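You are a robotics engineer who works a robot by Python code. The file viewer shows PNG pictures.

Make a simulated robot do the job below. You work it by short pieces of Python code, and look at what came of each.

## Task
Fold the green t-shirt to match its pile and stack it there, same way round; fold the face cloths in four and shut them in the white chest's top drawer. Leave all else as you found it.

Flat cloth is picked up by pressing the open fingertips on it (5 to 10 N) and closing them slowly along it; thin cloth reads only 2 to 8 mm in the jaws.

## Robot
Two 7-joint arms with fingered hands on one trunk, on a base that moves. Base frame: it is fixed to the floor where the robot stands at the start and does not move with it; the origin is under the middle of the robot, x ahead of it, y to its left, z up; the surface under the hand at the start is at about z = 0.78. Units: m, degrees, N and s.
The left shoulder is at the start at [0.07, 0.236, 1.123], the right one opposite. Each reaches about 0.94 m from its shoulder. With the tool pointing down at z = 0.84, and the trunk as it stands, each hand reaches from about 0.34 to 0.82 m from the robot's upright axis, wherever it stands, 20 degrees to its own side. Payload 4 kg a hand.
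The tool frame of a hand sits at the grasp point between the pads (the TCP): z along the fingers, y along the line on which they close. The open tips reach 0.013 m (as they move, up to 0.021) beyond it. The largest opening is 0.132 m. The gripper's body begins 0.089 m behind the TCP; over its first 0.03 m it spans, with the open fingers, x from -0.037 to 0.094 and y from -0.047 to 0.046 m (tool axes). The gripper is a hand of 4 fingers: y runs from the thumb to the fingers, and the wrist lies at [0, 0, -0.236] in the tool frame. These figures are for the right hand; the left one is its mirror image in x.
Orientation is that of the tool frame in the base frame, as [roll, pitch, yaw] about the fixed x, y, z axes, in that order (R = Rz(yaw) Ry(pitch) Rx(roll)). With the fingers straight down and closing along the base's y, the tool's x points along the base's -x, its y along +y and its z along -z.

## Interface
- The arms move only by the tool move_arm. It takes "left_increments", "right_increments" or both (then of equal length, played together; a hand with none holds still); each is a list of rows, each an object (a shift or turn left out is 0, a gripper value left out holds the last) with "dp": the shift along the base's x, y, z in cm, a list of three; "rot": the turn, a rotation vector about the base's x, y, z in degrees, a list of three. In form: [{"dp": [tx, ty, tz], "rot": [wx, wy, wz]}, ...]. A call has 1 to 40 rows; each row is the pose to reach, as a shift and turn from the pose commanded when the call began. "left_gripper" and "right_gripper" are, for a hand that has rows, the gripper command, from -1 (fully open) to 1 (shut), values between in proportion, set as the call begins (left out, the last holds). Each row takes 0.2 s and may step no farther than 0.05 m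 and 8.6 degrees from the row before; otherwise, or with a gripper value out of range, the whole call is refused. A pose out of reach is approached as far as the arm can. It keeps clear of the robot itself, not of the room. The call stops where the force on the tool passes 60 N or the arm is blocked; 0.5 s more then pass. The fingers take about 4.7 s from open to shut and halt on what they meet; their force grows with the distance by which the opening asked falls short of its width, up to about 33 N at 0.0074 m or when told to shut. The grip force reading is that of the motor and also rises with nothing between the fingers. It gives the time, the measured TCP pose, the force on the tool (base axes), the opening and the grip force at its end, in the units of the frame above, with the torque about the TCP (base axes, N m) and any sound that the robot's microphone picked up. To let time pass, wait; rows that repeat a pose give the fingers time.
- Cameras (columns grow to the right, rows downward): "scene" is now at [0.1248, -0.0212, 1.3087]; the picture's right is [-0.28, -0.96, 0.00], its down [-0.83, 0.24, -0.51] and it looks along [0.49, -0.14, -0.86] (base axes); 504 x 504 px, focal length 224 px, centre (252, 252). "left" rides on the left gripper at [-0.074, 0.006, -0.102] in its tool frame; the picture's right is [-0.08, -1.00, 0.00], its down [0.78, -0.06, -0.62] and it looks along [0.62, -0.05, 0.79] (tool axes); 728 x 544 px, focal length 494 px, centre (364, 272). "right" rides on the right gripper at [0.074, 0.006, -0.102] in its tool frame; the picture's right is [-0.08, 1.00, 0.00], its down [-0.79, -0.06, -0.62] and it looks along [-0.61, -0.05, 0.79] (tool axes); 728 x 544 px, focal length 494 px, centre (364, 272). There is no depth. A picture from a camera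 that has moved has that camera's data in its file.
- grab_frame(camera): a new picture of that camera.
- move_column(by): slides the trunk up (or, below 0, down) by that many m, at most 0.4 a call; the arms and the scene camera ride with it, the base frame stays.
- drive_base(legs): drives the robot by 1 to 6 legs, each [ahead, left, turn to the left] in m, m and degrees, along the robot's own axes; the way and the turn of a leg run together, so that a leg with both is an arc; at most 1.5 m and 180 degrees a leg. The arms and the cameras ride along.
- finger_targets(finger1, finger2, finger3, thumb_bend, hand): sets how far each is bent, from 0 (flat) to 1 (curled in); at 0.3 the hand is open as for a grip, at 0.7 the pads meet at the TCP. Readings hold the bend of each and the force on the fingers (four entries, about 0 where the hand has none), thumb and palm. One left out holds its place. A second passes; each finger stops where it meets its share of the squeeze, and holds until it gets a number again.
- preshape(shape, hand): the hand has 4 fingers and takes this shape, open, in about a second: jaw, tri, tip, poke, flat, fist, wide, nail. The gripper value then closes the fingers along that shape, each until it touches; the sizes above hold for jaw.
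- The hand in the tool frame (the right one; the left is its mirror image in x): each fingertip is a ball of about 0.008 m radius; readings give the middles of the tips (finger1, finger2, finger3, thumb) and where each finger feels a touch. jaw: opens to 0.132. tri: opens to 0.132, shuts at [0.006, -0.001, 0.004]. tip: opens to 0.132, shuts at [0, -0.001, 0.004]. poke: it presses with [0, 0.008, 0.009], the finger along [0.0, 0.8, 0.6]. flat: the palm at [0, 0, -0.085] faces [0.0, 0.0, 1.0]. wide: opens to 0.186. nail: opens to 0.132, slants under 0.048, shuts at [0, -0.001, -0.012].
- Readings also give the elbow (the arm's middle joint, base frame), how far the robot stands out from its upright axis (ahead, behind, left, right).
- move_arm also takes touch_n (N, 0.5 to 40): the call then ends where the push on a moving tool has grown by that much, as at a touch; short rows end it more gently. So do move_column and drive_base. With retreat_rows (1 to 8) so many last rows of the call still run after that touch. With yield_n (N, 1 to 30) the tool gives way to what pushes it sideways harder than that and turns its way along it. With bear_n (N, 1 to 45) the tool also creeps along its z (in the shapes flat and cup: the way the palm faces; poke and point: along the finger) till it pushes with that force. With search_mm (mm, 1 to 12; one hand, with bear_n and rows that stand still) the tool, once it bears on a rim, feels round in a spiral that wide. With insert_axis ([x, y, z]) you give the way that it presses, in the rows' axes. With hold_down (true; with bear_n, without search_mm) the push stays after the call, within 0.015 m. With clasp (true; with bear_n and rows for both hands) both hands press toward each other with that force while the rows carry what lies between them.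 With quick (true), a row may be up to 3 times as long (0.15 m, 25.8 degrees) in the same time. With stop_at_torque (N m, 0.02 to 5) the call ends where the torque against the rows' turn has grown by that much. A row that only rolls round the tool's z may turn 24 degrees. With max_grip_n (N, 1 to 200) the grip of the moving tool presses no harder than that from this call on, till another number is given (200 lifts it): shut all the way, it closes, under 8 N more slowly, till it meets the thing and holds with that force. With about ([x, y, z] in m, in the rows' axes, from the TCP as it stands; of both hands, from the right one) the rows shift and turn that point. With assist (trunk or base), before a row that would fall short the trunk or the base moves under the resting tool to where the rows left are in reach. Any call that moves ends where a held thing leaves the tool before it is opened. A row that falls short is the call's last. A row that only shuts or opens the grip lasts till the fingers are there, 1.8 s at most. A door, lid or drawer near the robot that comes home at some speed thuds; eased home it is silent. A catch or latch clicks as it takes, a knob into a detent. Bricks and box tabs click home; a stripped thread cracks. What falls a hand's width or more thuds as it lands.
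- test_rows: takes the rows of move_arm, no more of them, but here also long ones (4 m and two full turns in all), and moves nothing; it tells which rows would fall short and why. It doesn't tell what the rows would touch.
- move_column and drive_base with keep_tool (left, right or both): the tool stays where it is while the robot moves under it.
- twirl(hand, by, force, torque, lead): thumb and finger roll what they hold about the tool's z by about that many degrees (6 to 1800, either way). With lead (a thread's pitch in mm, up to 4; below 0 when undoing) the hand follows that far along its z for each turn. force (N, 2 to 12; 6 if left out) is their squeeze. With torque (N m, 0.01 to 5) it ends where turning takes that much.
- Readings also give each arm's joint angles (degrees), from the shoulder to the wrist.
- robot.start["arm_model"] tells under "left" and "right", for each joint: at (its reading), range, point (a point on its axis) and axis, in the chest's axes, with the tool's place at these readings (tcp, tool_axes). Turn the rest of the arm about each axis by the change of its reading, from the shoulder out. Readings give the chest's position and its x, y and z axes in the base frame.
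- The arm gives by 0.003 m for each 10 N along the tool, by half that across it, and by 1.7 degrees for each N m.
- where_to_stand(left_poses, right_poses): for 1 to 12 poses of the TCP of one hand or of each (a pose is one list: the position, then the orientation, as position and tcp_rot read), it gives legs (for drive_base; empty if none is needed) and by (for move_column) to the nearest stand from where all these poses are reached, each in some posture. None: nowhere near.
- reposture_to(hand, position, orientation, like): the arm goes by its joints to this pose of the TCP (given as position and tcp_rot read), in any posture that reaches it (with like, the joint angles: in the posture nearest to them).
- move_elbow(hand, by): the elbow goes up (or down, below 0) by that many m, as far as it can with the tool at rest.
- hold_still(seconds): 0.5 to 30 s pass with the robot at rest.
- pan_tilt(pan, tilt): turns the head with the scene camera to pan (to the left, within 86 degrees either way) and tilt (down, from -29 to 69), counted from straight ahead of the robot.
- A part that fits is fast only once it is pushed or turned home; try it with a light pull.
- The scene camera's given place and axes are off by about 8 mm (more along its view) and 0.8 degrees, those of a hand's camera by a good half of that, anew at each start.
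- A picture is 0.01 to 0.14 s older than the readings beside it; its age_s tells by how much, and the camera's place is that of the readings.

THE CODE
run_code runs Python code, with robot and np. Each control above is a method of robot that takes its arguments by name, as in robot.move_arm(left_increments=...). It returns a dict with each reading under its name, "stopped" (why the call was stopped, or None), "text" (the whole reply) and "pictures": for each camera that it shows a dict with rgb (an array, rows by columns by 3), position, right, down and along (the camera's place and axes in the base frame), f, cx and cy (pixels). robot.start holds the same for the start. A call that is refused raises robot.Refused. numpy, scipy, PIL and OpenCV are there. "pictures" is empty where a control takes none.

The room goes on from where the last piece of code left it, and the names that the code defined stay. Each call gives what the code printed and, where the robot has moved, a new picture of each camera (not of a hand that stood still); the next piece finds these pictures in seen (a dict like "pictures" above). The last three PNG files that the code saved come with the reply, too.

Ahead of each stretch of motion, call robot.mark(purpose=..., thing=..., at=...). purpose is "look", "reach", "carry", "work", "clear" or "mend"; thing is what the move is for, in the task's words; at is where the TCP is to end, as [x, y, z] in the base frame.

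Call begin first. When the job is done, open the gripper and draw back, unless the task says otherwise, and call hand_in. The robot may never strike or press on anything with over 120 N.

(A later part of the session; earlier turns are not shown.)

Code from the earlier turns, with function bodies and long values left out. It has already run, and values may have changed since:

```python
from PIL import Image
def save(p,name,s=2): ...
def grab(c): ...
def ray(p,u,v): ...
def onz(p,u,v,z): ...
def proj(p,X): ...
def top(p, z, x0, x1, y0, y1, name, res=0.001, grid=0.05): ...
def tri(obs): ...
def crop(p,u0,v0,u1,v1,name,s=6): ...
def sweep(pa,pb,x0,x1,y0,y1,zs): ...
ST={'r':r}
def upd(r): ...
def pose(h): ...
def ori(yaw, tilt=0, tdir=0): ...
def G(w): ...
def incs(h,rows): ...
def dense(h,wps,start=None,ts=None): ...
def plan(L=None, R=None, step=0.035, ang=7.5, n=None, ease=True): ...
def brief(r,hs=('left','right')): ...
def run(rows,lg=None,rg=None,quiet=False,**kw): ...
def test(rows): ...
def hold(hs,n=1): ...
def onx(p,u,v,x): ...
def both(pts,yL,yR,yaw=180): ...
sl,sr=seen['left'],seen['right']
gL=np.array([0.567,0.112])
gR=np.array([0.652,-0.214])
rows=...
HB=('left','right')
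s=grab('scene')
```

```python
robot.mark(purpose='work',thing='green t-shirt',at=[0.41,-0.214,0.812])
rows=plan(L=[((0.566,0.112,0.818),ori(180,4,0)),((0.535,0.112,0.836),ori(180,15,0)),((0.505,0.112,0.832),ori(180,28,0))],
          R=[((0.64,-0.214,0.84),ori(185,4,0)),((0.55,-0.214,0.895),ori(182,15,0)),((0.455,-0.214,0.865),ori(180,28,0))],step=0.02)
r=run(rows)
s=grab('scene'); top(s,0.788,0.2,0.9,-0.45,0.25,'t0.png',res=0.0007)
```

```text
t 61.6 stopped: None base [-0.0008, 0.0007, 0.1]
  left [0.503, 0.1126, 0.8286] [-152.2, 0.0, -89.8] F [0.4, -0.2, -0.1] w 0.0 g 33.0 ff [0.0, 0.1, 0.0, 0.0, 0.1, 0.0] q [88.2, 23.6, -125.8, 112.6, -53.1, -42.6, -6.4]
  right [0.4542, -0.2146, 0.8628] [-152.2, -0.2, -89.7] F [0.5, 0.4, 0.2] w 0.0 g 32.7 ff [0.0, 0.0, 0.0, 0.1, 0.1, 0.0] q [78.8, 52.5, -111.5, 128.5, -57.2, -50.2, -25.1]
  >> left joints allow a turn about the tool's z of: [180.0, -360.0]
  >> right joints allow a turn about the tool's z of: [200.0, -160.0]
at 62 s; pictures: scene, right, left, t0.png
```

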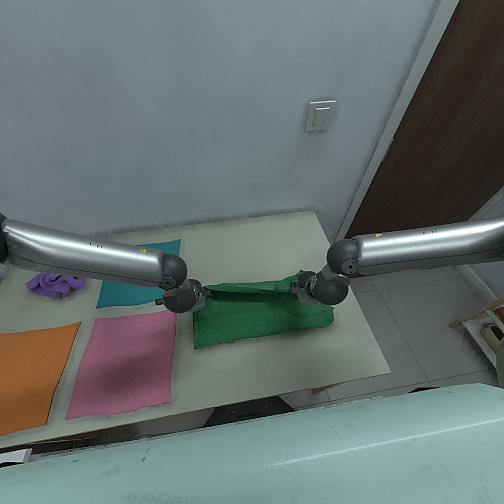

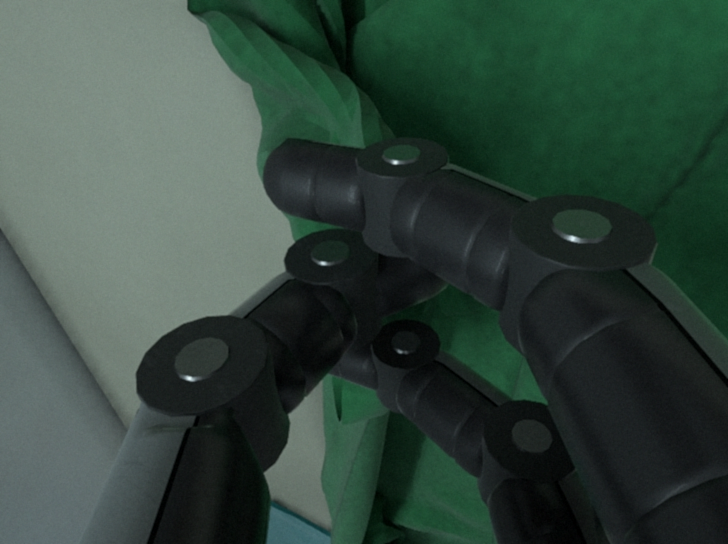

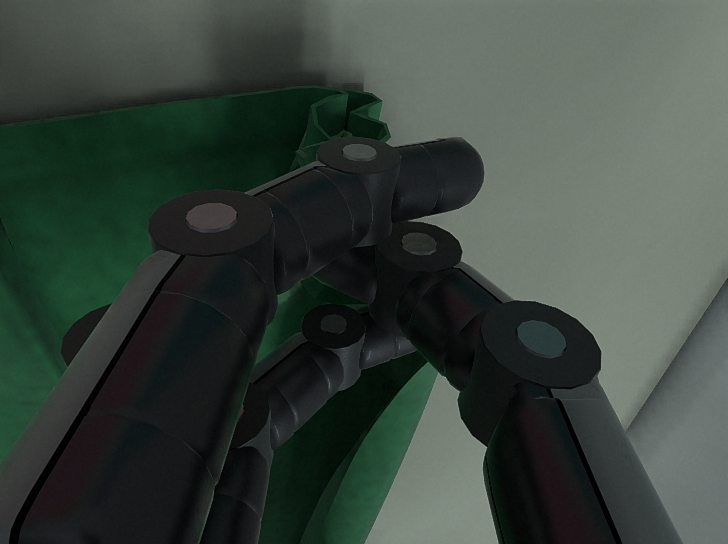

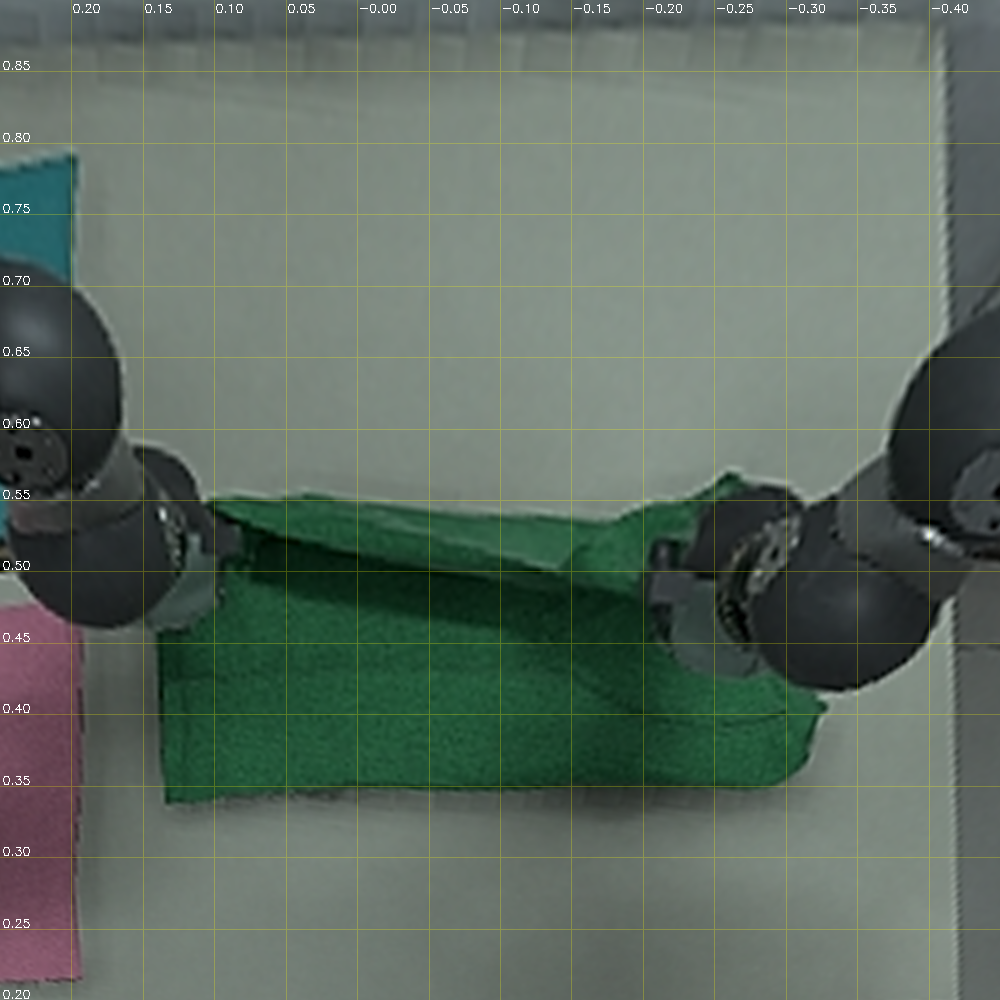

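```python
sl,sr=seen['left'],seen['right']
print('hem fold',onz(sl,362,88,0.785),onz(sl,310,88,0.785),onz(sl,437,375,0.79),onz(sl,365,540,0.79))
print('shoulder',onz(sr,190,10,0.785),onz(sr,322,480,0.79))
crop(s,180,250,350,360,'c.png',7)
crop(sl,240,40,480,260,'c2.png',4)
print(ST['r']['left_fingertips'],ST['r']['right_fingertips'])
```

```text
hem fold [0.52291924 0.13861423 0.785     ] [0.50621397 0.13992191 0.785     ] [ 0.57769215 -0.01230095  0.79      ] [ 0.54966089 -0.17525826  0.79      ]
shoulder [ 0.57057947 -0.25408604  0.785     ] [0.55375924 0.08826707 0.79      ]
[[-0.0231, -0.0143, -0.0034], [-0.0003, 0.0208, 0.0082], [0.0228, -0.011, -0.0021], [-0.0002, 0.0081, -0.0008]] [[0.0225, -0.0157, -0.0032], [-0.0002, 0.0186, 0.0103], [-0.0231, -0.016, -0.0029], [0.0001, 0.0071, -0.0015]]
at 62 s; pictures: c.png, c2.png
```

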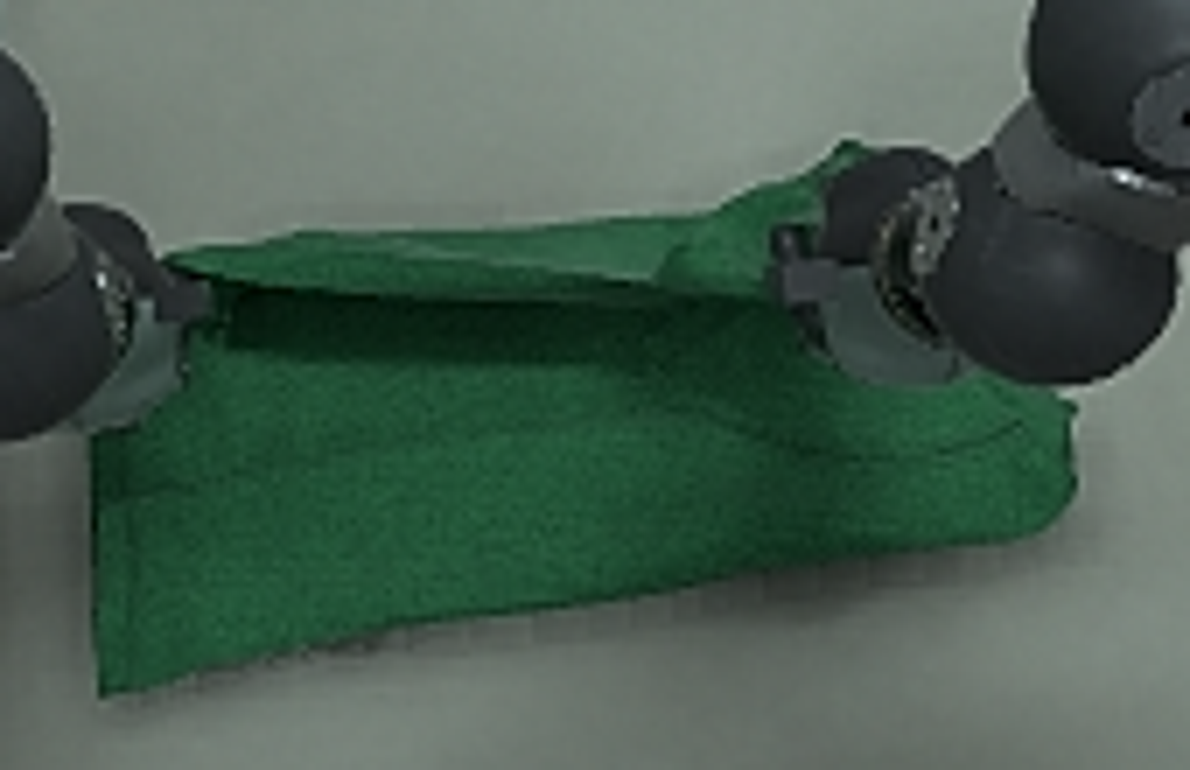

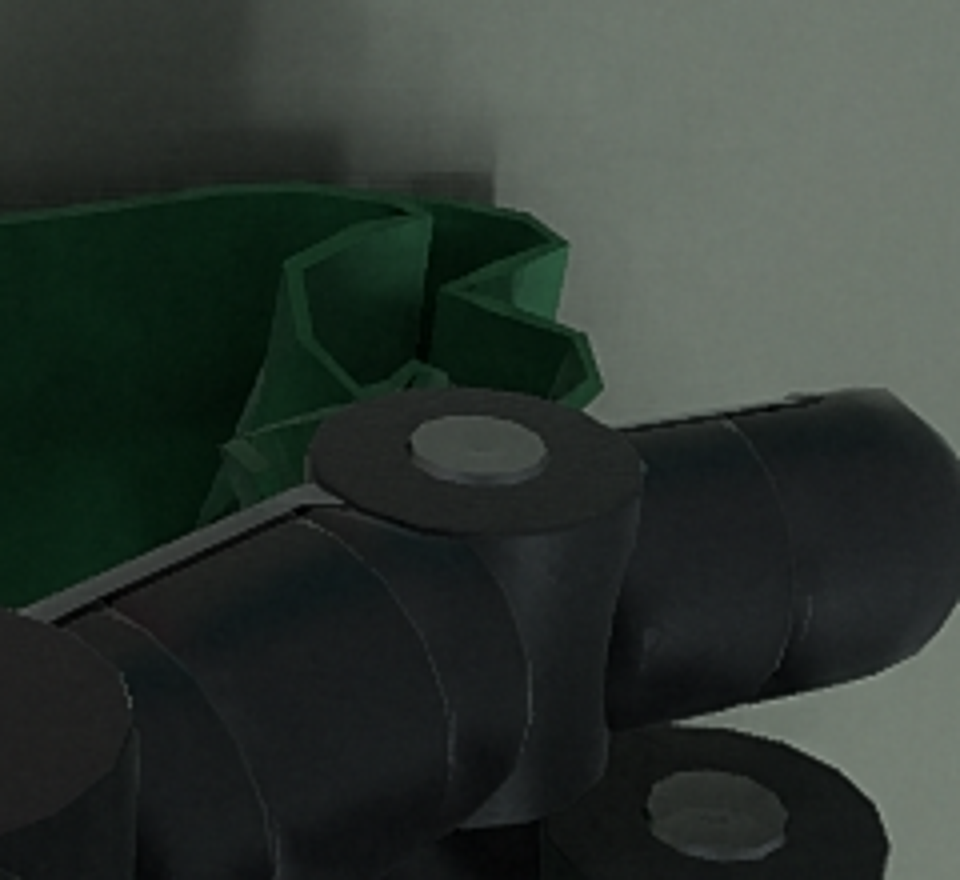

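```python
rows=plan(L=[((0.488,0.113,0.822),ori(180,34,0)),((0.478,0.113,0.815),ori(180,38,0))],
          R=[((0.428,-0.214,0.842),ori(180,34,0)),((0.412,-0.214,0.820),ori(180,38,0))],step=0.012)
t=test(rows)
r=run(rows)
s=grab('scene'); top(s,0.79,0.2,0.9,-0.45,0.25,'t0.png',res=0.0007)
```

```text
every row is in reach
left fingertips at the last pose, as now bent (base frame): [[0.487, 0.136, 0.826], [0.466, 0.113, 0.795], [0.485, 0.09, 0.823], [0.471, 0.113, 0.811]]
right fingertips at the last pose, as now bent (base frame): [[0.422, -0.237, 0.832], [0.402, -0.214, 0.8], [0.422, -0.191, 0.832], [0.405, -0.214, 0.816]]
t 63.9 stopped: None base [-0.0008, 0.0007, 0.1]
  left [0.4781, 0.1133, 0.8148] [-142.0, 0.3, -90.3] F [0.3, -0.1, 0.0] w 0.0 g 32.9 ff [0.1, 0.0, 0.1, 0.0, 0.0, 0.0] q [80.7, 23.4, -127.1, 116.2, -52.6, -62.8, -4.7]
  right [0.4111, -0.214, 0.8195] [-142.1, 0.4, -90.3] F [0.2, 0.5, 0.1] w 0.0 g 33.0 ff [0.1, 0.0, 0.0, 0.1, 0.0, 0.0] q [73.4, 53.5, -139.5, 130.2, 19.5, -68.2, -80.7]
  >> left joints allow a turn about the tool's z of: [190.0, -360.0]
  >> right joints allow a turn about the tool's z of: [360.0, -110.0]
at 64 s; pictures: scene, right, left, t0.png
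```

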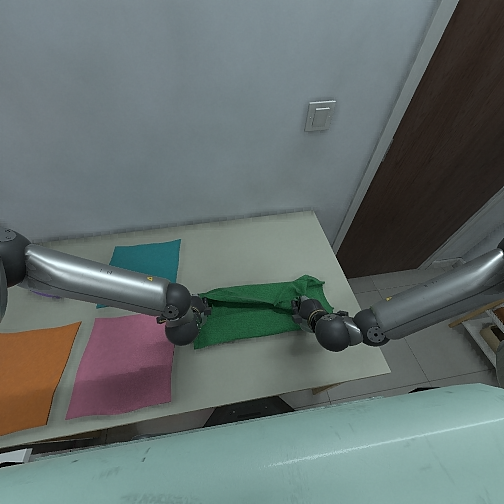

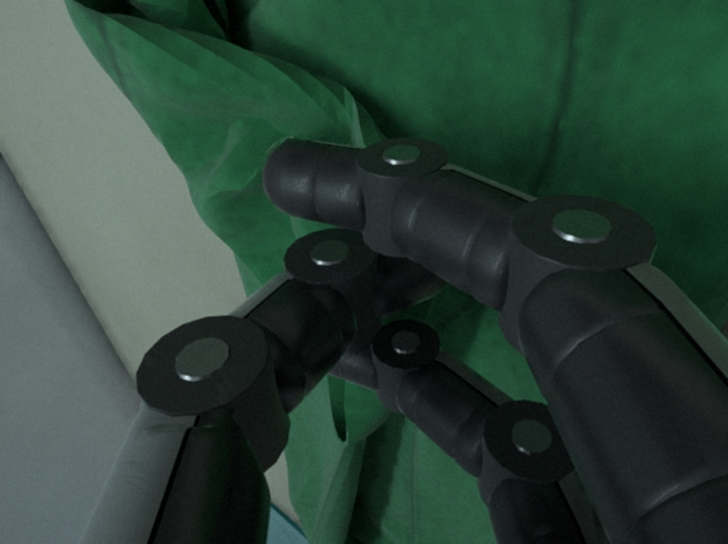

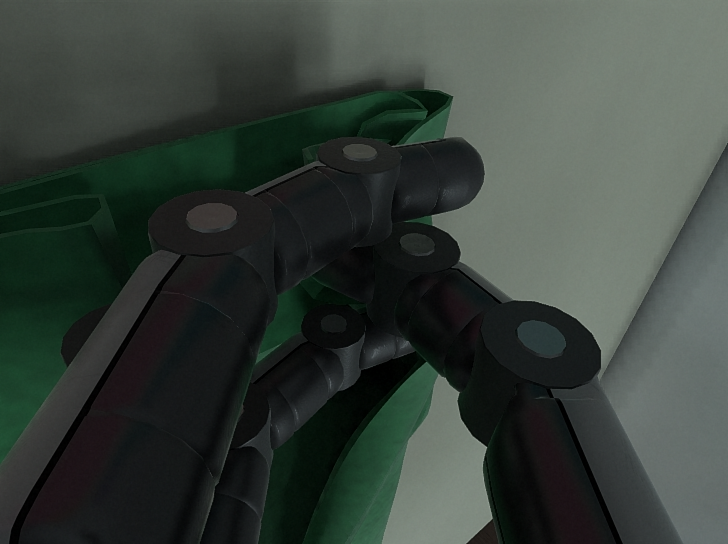

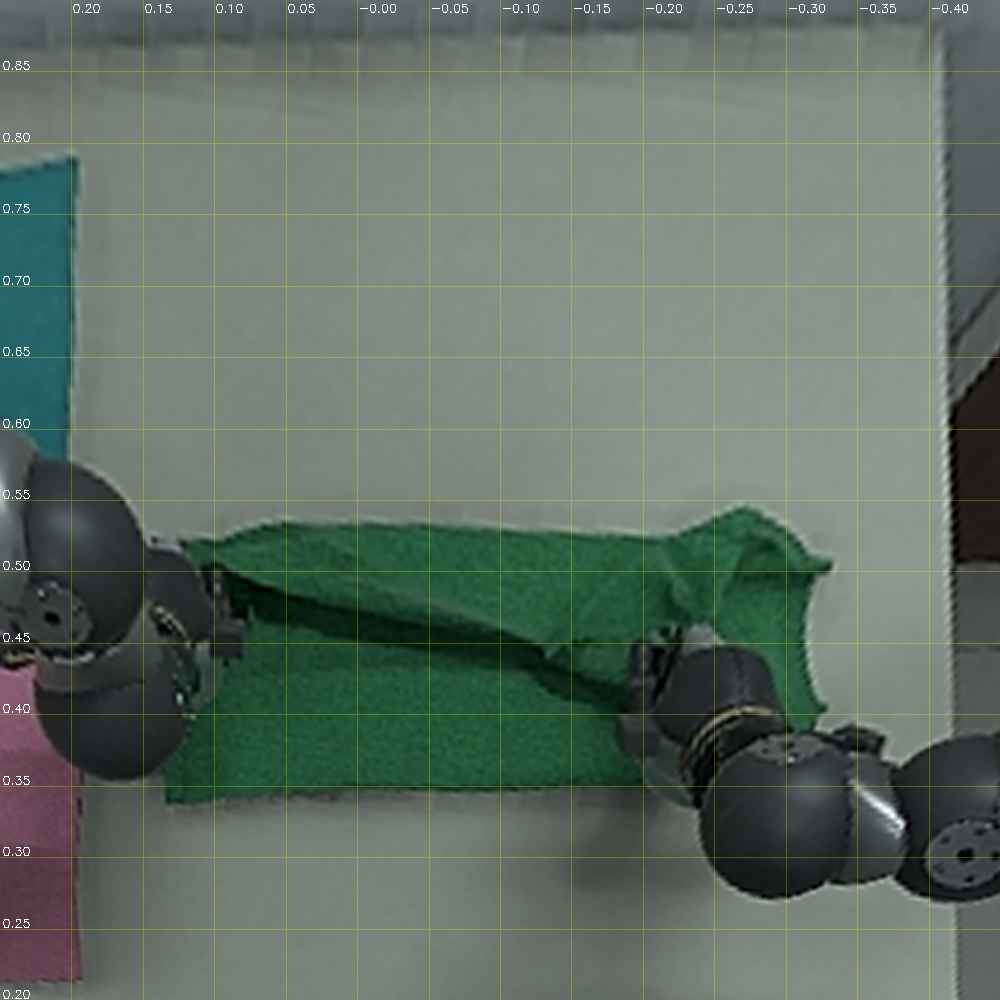

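```python
robot.mark(purpose='clear',thing='green t-shirt',at=[0.40,0.16,0.92])
rows={'left':[((0.478,0.113,0.817),ori(180,38,0))],'right':[((0.411,-0.214,0.822),ori(180,38,0))]}
r=run(rows,lg=G(0.035),rg=G(0.035),quiet=True)
rows=plan(L=[((0.455,0.113,0.835),ori(180,35,0)),((0.40,0.16,0.92),ori(180,5,0))],R=[((0.39,-0.214,0.84),ori(180,35,0)),((0.44,-0.29,0.95),ori(180,5,0))],step=0.03)
r=run(rows)
s=grab('scene'); top(s,0.79,0.2,0.7,-0.45,0.25,'t0.png',res=0.0006)
```

```text
t 67.3 stopped: None base [-0.0008, 0.0007, 0.1]
  left [0.4002, 0.1598, 0.9206] [-174.9, 0.0, -90.2] F [0.6, 0.1, -0.1] w 0.0347 g 0.1 ff [0.1, 0.1, 0.0, 0.0, 0.1, 0.0] q [97.3, 37.9, -113.5, 129.3, -71.4, -12.7, -1.3]
  right [0.4397, -0.2899, 0.9502] [-175.0, 0.1, -90.0] F [0.4, 0.1, 0.1] w 0.0353 g 0.1 ff [0.0, 0.0, 0.0, 0.0, 0.1, 0.0] q [97.4, 61.0, -106.9, 124.2, -76.9, -7.5, -27.8]
  >> left joints allow a turn about the tool's z of: [170.0, -170.0]
  >> right joints allow a turn about the tool's z of: [200.0, -140.0]
at 67 s; pictures: scene, right, left, t0.png
```

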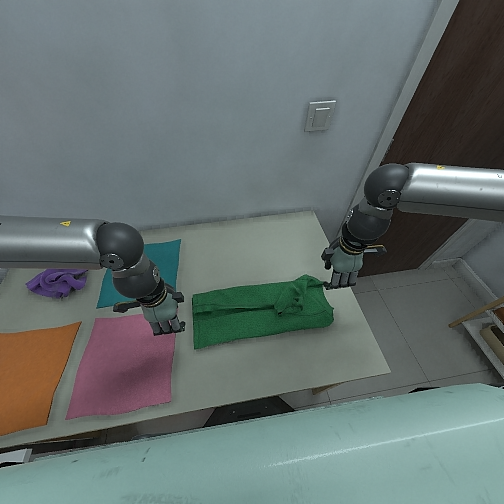

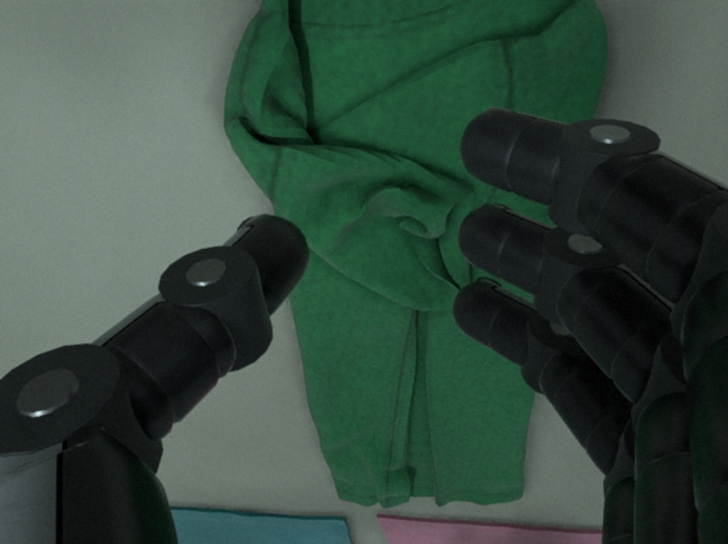

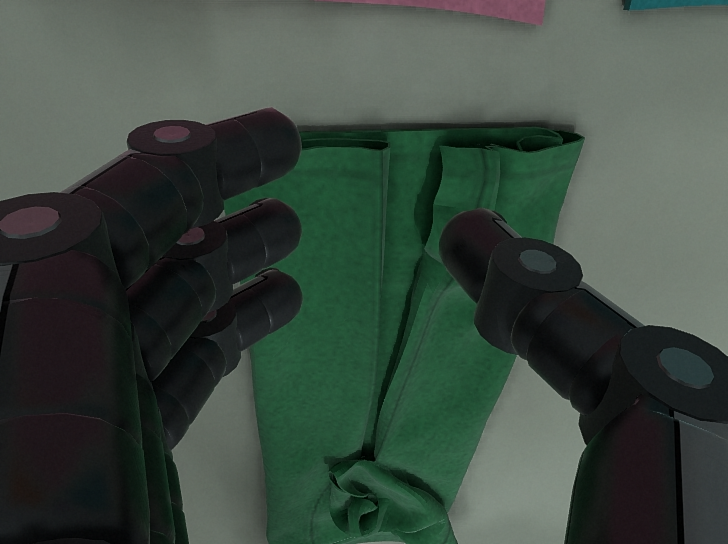

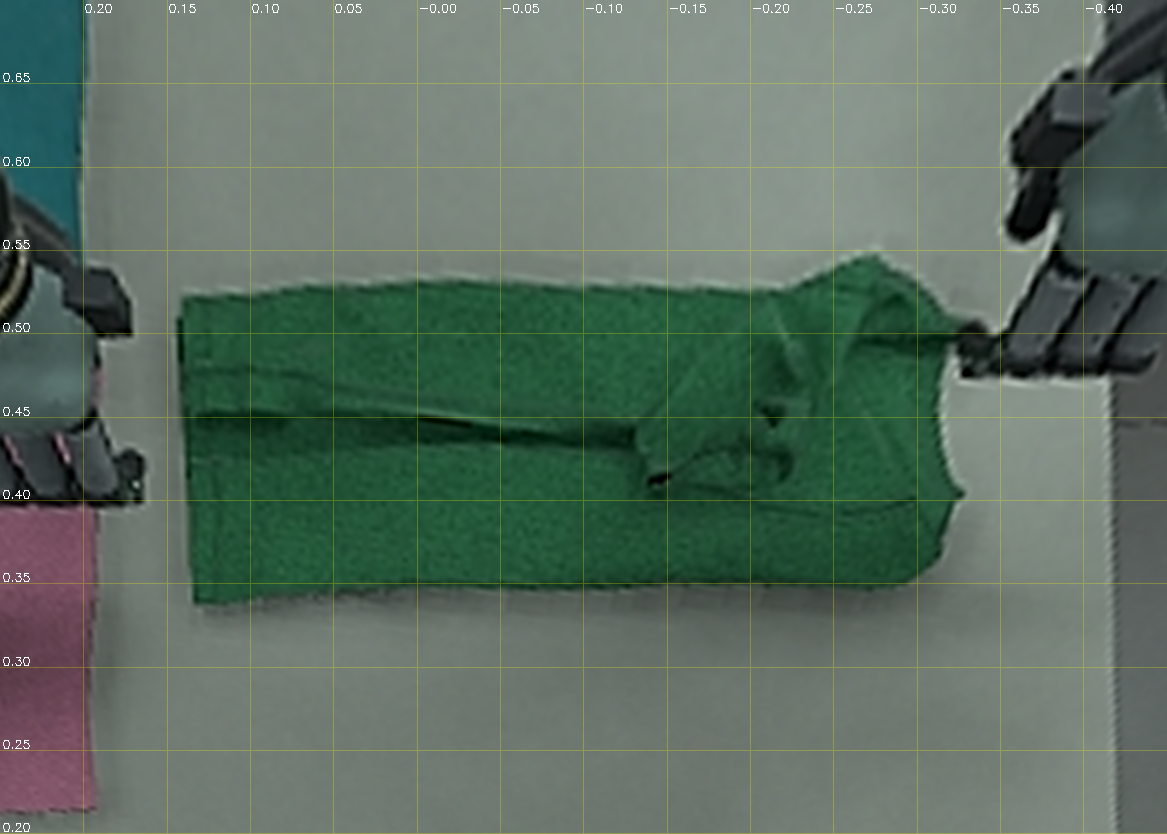

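```python
sl,sr=seen['left'],seen['right']
def enh(p,u0,v0,u1,v1,name,s=4,g=2.0):
    a=np.asarray(p['rgb']).astype(float)[v0:v1,u0:u1]; a=np.clip(a*g,0,255).astype(np.uint8)
    im=Image.fromarray(a); im.resize((im.width*s,im.height*s),Image.BICUBIC).save(name)
def avg(c,n=4):
    ps=[grab(c) for _ in range(n)]; p=dict(ps[0]); p['rgb']=np.mean([q['rgb'] for q in ps],0).astype(np.uint8); return p
sr=avg('right'); sl=avg('left')
enh(sr,210,0,560,340,'c.png',3,2.2); enh(sl,290,420,480,544,'c2.png',6,2.2)
top(sr,0.795,0.3,0.6,-0.36,-0.05,'t0.png',res=0.0003)
```

```text
at 67 s; pictures: c.png, c2.png, t0.png
```

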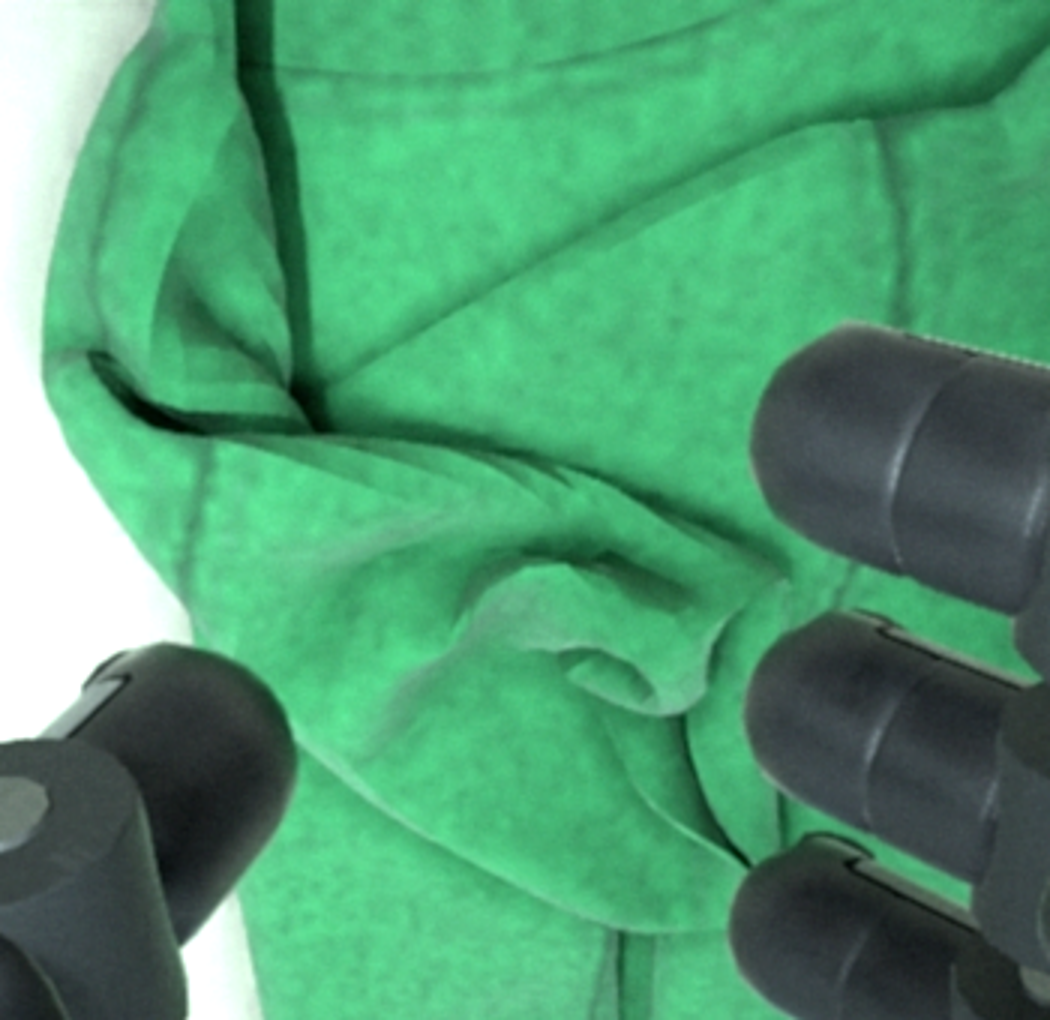

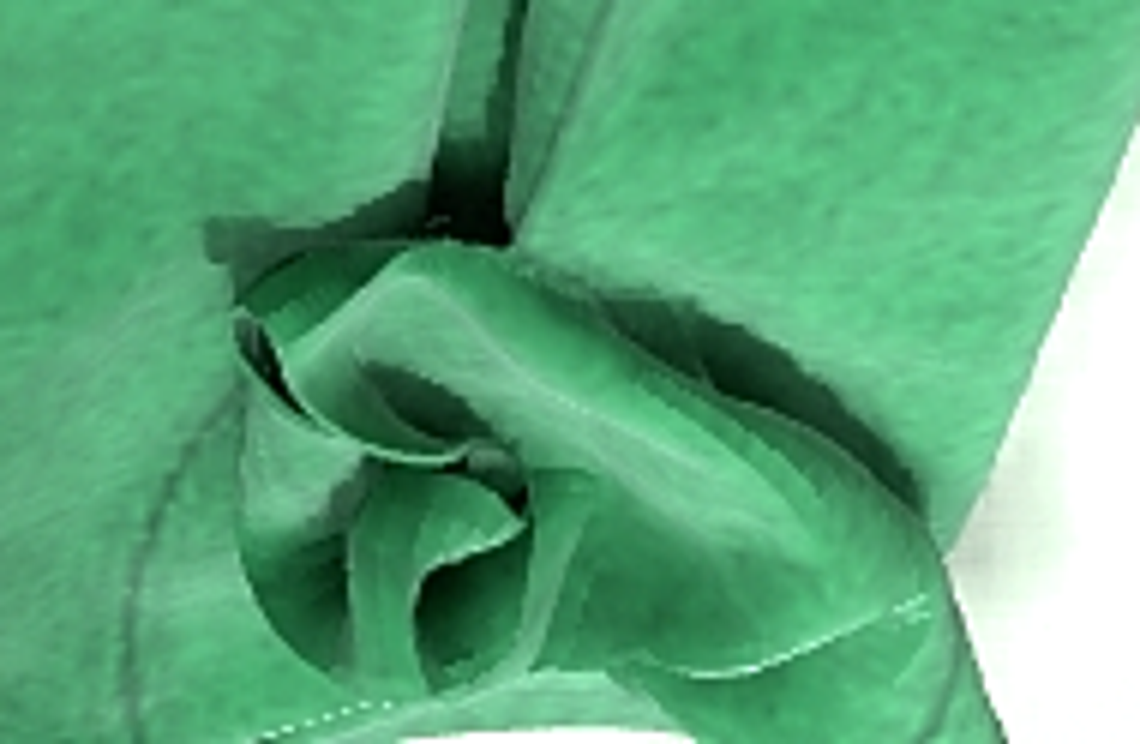

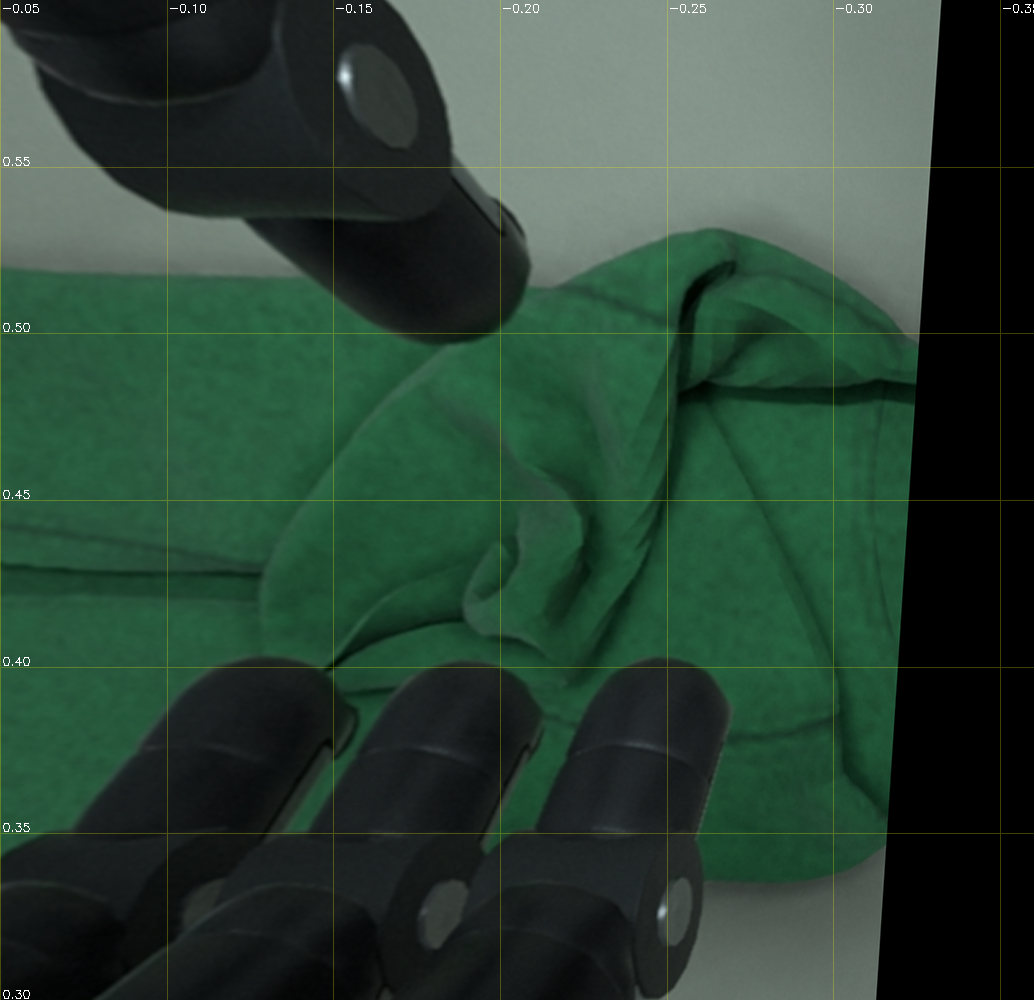

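```python
robot.mark(purpose='work',thing='green t-shirt',at=[0.40,-0.205,0.818])
o=ori(180,20,0)
rows=plan(R=[((0.515,-0.215,0.86),o),((0.515,-0.207,0.823),o),((0.48,-0.207,0.818),o),((0.41,-0.210,0.818),o),((0.39,-0.212,0.835),o),((0.40,-0.24,0.90),ori(180,10,0))],step=0.018)
print(len(rows['right']))
r=run(rows,rg=G(0.06))
s=grab('scene'); top(s,0.79,0.2,0.7,-0.45,0.25,'t0.png',res=0.0006)
sl=avg('left');enh(sl,230,380,520,544,'c2.png',4,2.2)
```

```text
24
t 72.4 stopped: None base [-0.0008, 0.0007, 0.1]
  right [0.4003, -0.24, 0.8998] [-170.1, -0.2, -90.0] F [0.0, 0.0, 0.1] w 0.0591 g 0.0 ff [0.0, 0.1, 0.1, 0.0, 0.0, 0.1] q [93.4, 54.5, -115.1, 132.4, -69.3, -23.1, -15.4]
  >> right joints allow a turn about the tool's z of: [190.0, -160.0]
at 72 s; pictures: scene, right, t0.png, c2.png
```

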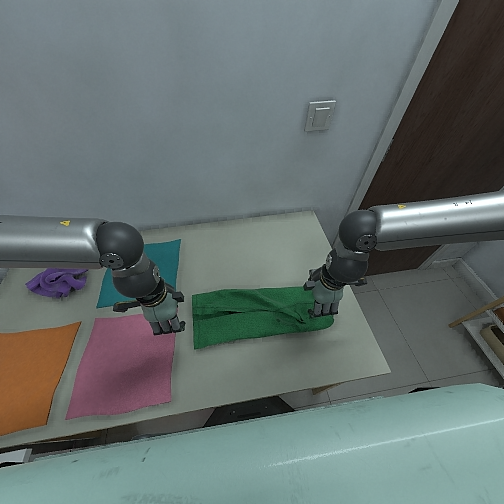

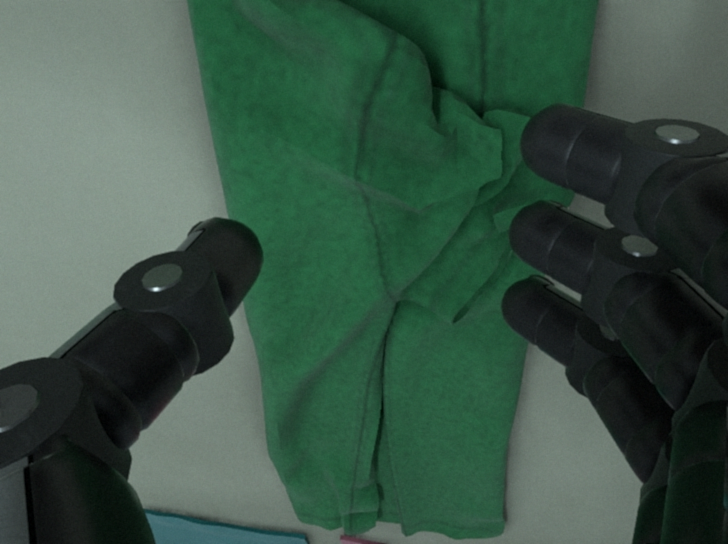

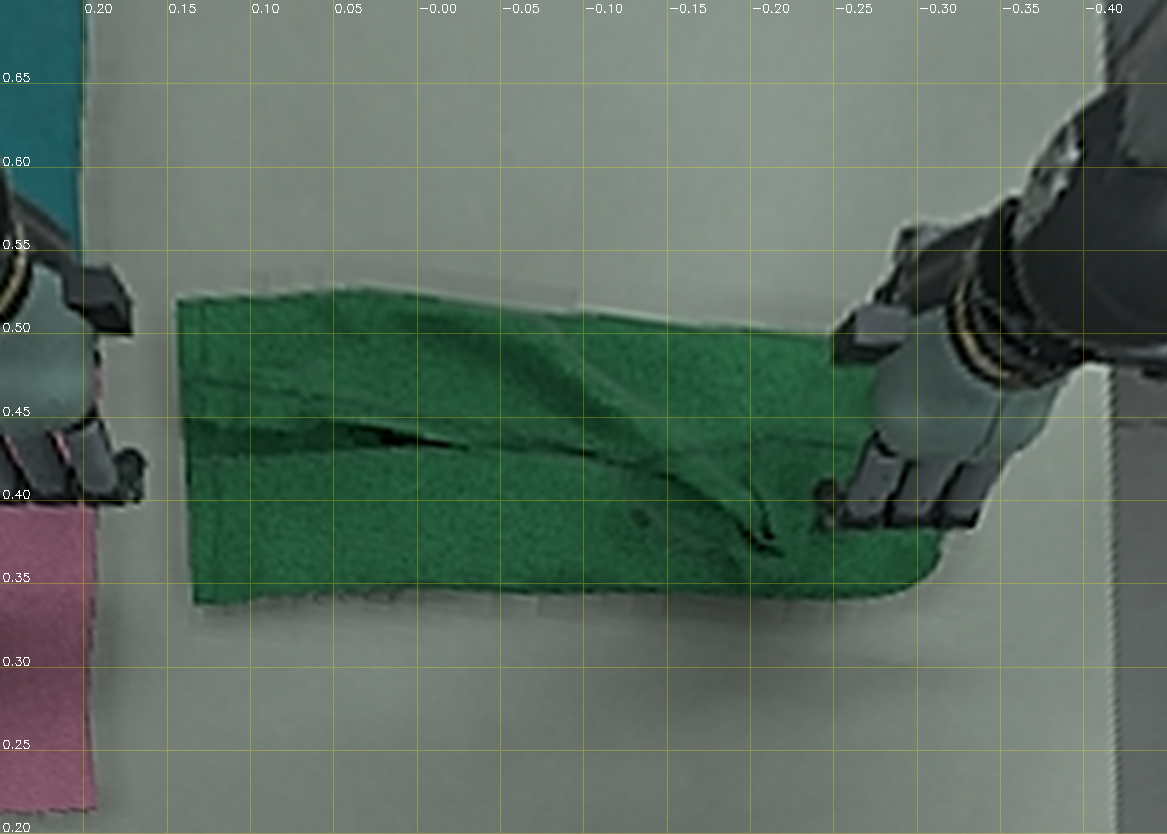

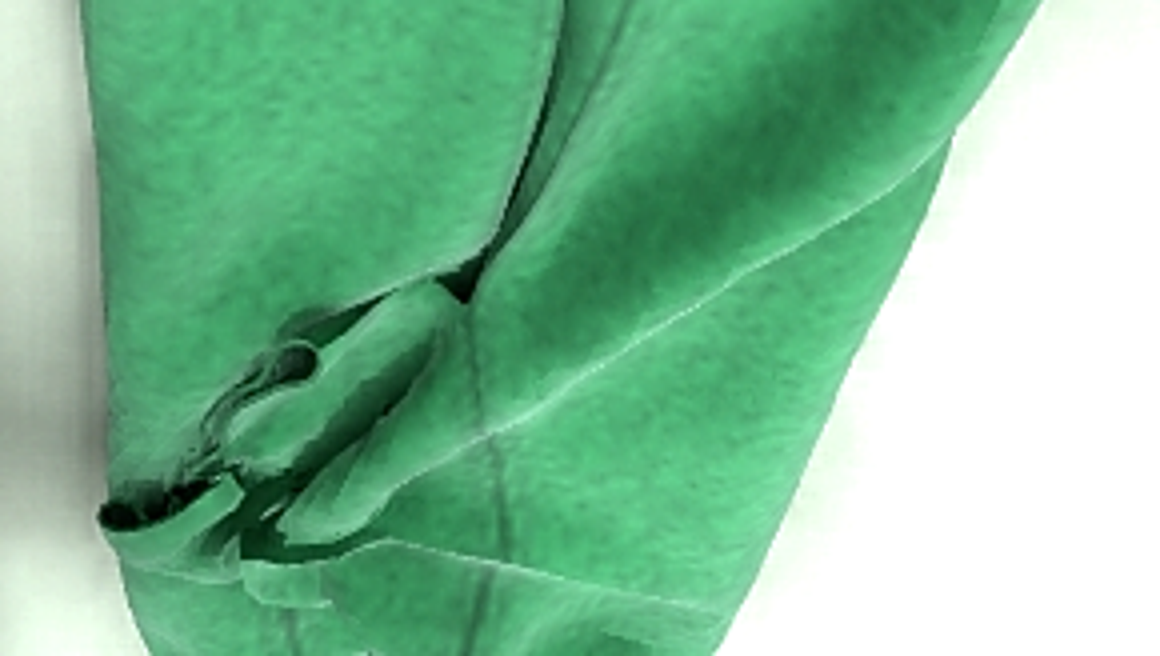

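```python
sr=avg('right'); s=avg('scene')
top(sr,0.79,0.28,0.6,-0.33,0.15,'t0.png',res=0.0004)
top(sl,0.795,0.28,0.6,-0.33,0.15,'t1.png',res=0.0004)
enh(s,250,270,350,345,'c.png',10,1.6)
```

```text
at 72 s; pictures: t0.png, t1.png, c.png
```

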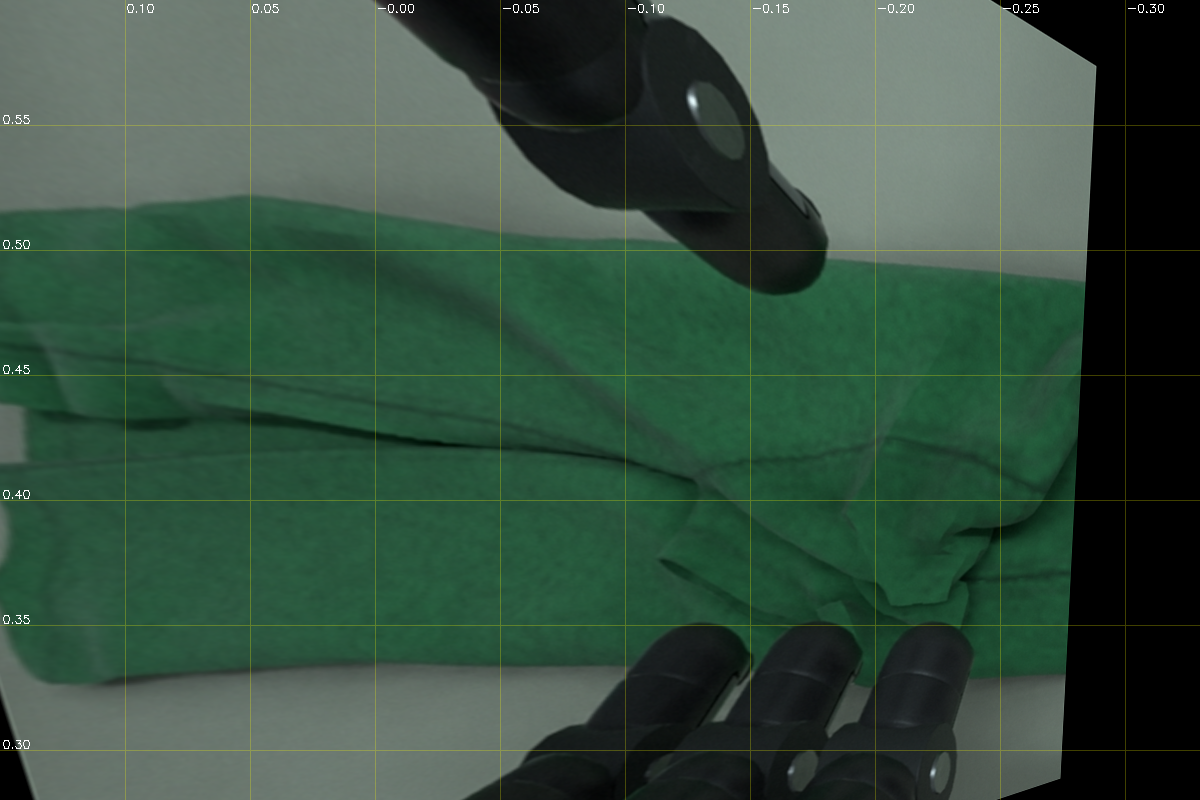

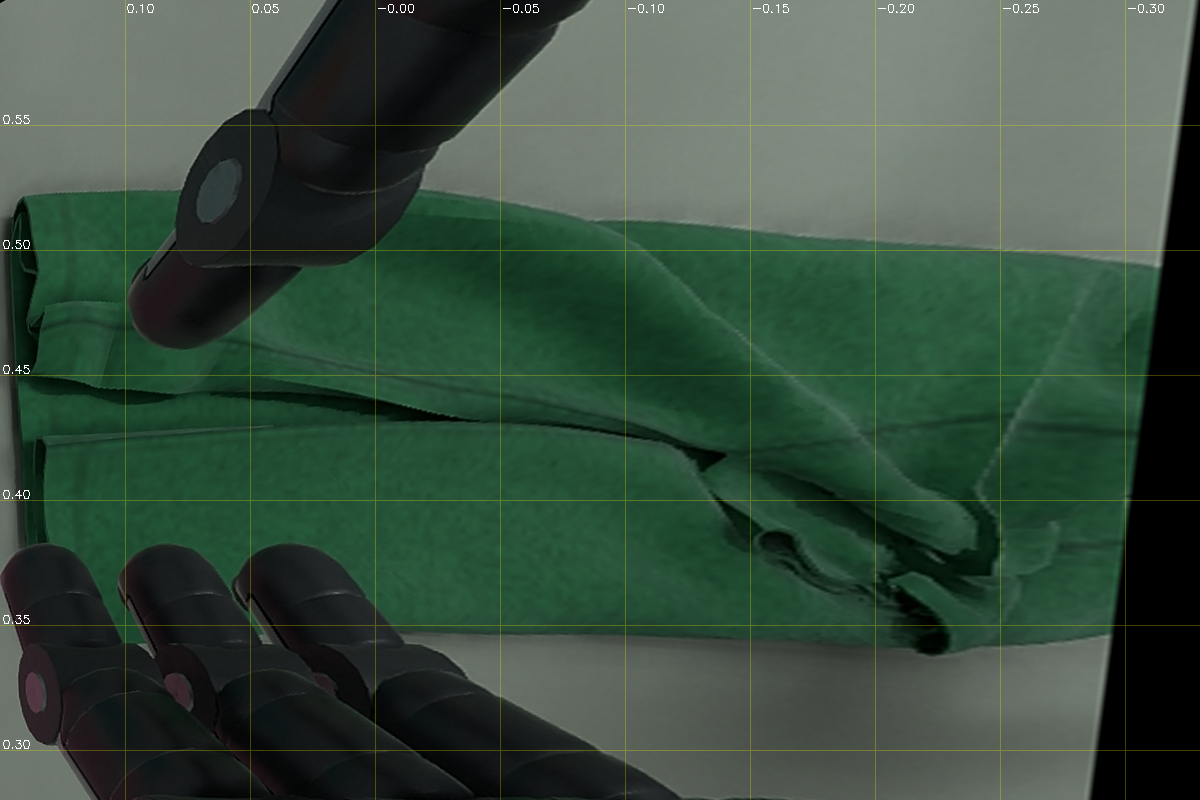

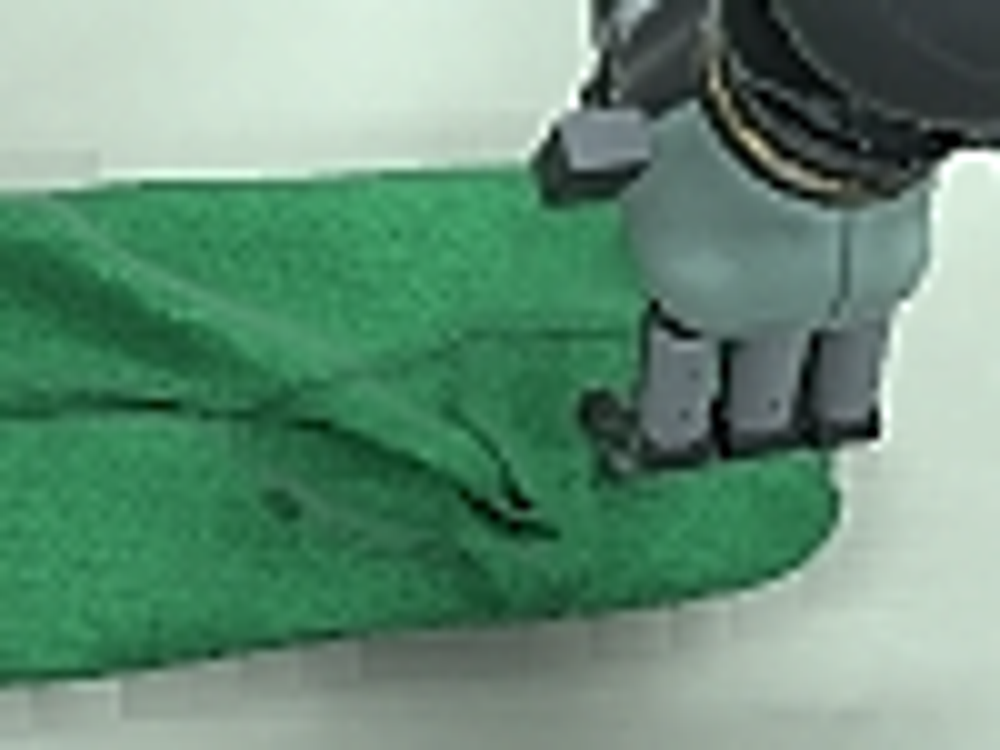

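```python
robot.mark(purpose='mend',thing='green t-shirt',at=[0.445,-0.275,0.797])
oL=ori(180,-0.8,0); oR=ori(180,-0.8,0)
rows=plan(L=[((0.43,-0.03,0.87),oL),((0.4375,-0.075,0.825),oL),((0.4375,-0.075,0.807),oL)],R=[((0.408,-0.265,0.86),oR),((0.411,-0.275,0.822),oR),((0.411,-0.275,0.804),oR)],step=0.03)
t=test(rows)
if 'every row' in t['text']:
    r=run(rows,lg=G(0.077),rg=G(0.064))
```

```text
every row is in reach
left fingertips at the last pose, as now bent (base frame): [[0.411, -0.052, 0.801], [0.412, -0.075, 0.802], [0.413, -0.098, 0.802], [0.465, -0.075, 0.802]]
right fingertips at the last pose, as now bent (base frame): [[0.374, -0.298, 0.799], [0.374, -0.275, 0.799], [0.374, -0.252, 0.799], [0.451, -0.275, 0.799]]
t 75.8 stopped: None base [-0.0008, 0.0007, 0.1]
  left [0.4376, -0.0753, 0.8066] [179.1, 0.1, -89.9] F [0.2, 0.1, 0.0] w 0.0769 g 0.1 ff [0.0, 0.1, 0.0, 0.0, 0.0, 0.0] q [81.3, -4.4, -113.7, 81.4, -66.1, -4.5, -3.5]
  right [0.4124, -0.275, 0.8039] [179.3, 0.0, -90.0] F [-0.1, 0.3, 0.1] w 0.0634 g 0.0 ff [0.1, 0.1, 0.2, 0.1, 0.1, 0.1] q [82.8, 52.1, -117.3, 111.8, -60.6, -15.5, -33.3]
  >> left joints allow a turn about the tool's z of: [190.0, -180.0]
  >> right joints allow a turn about the tool's z of: [210.0, -140.0]
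at 76 s; pictures: scene, right, left
```

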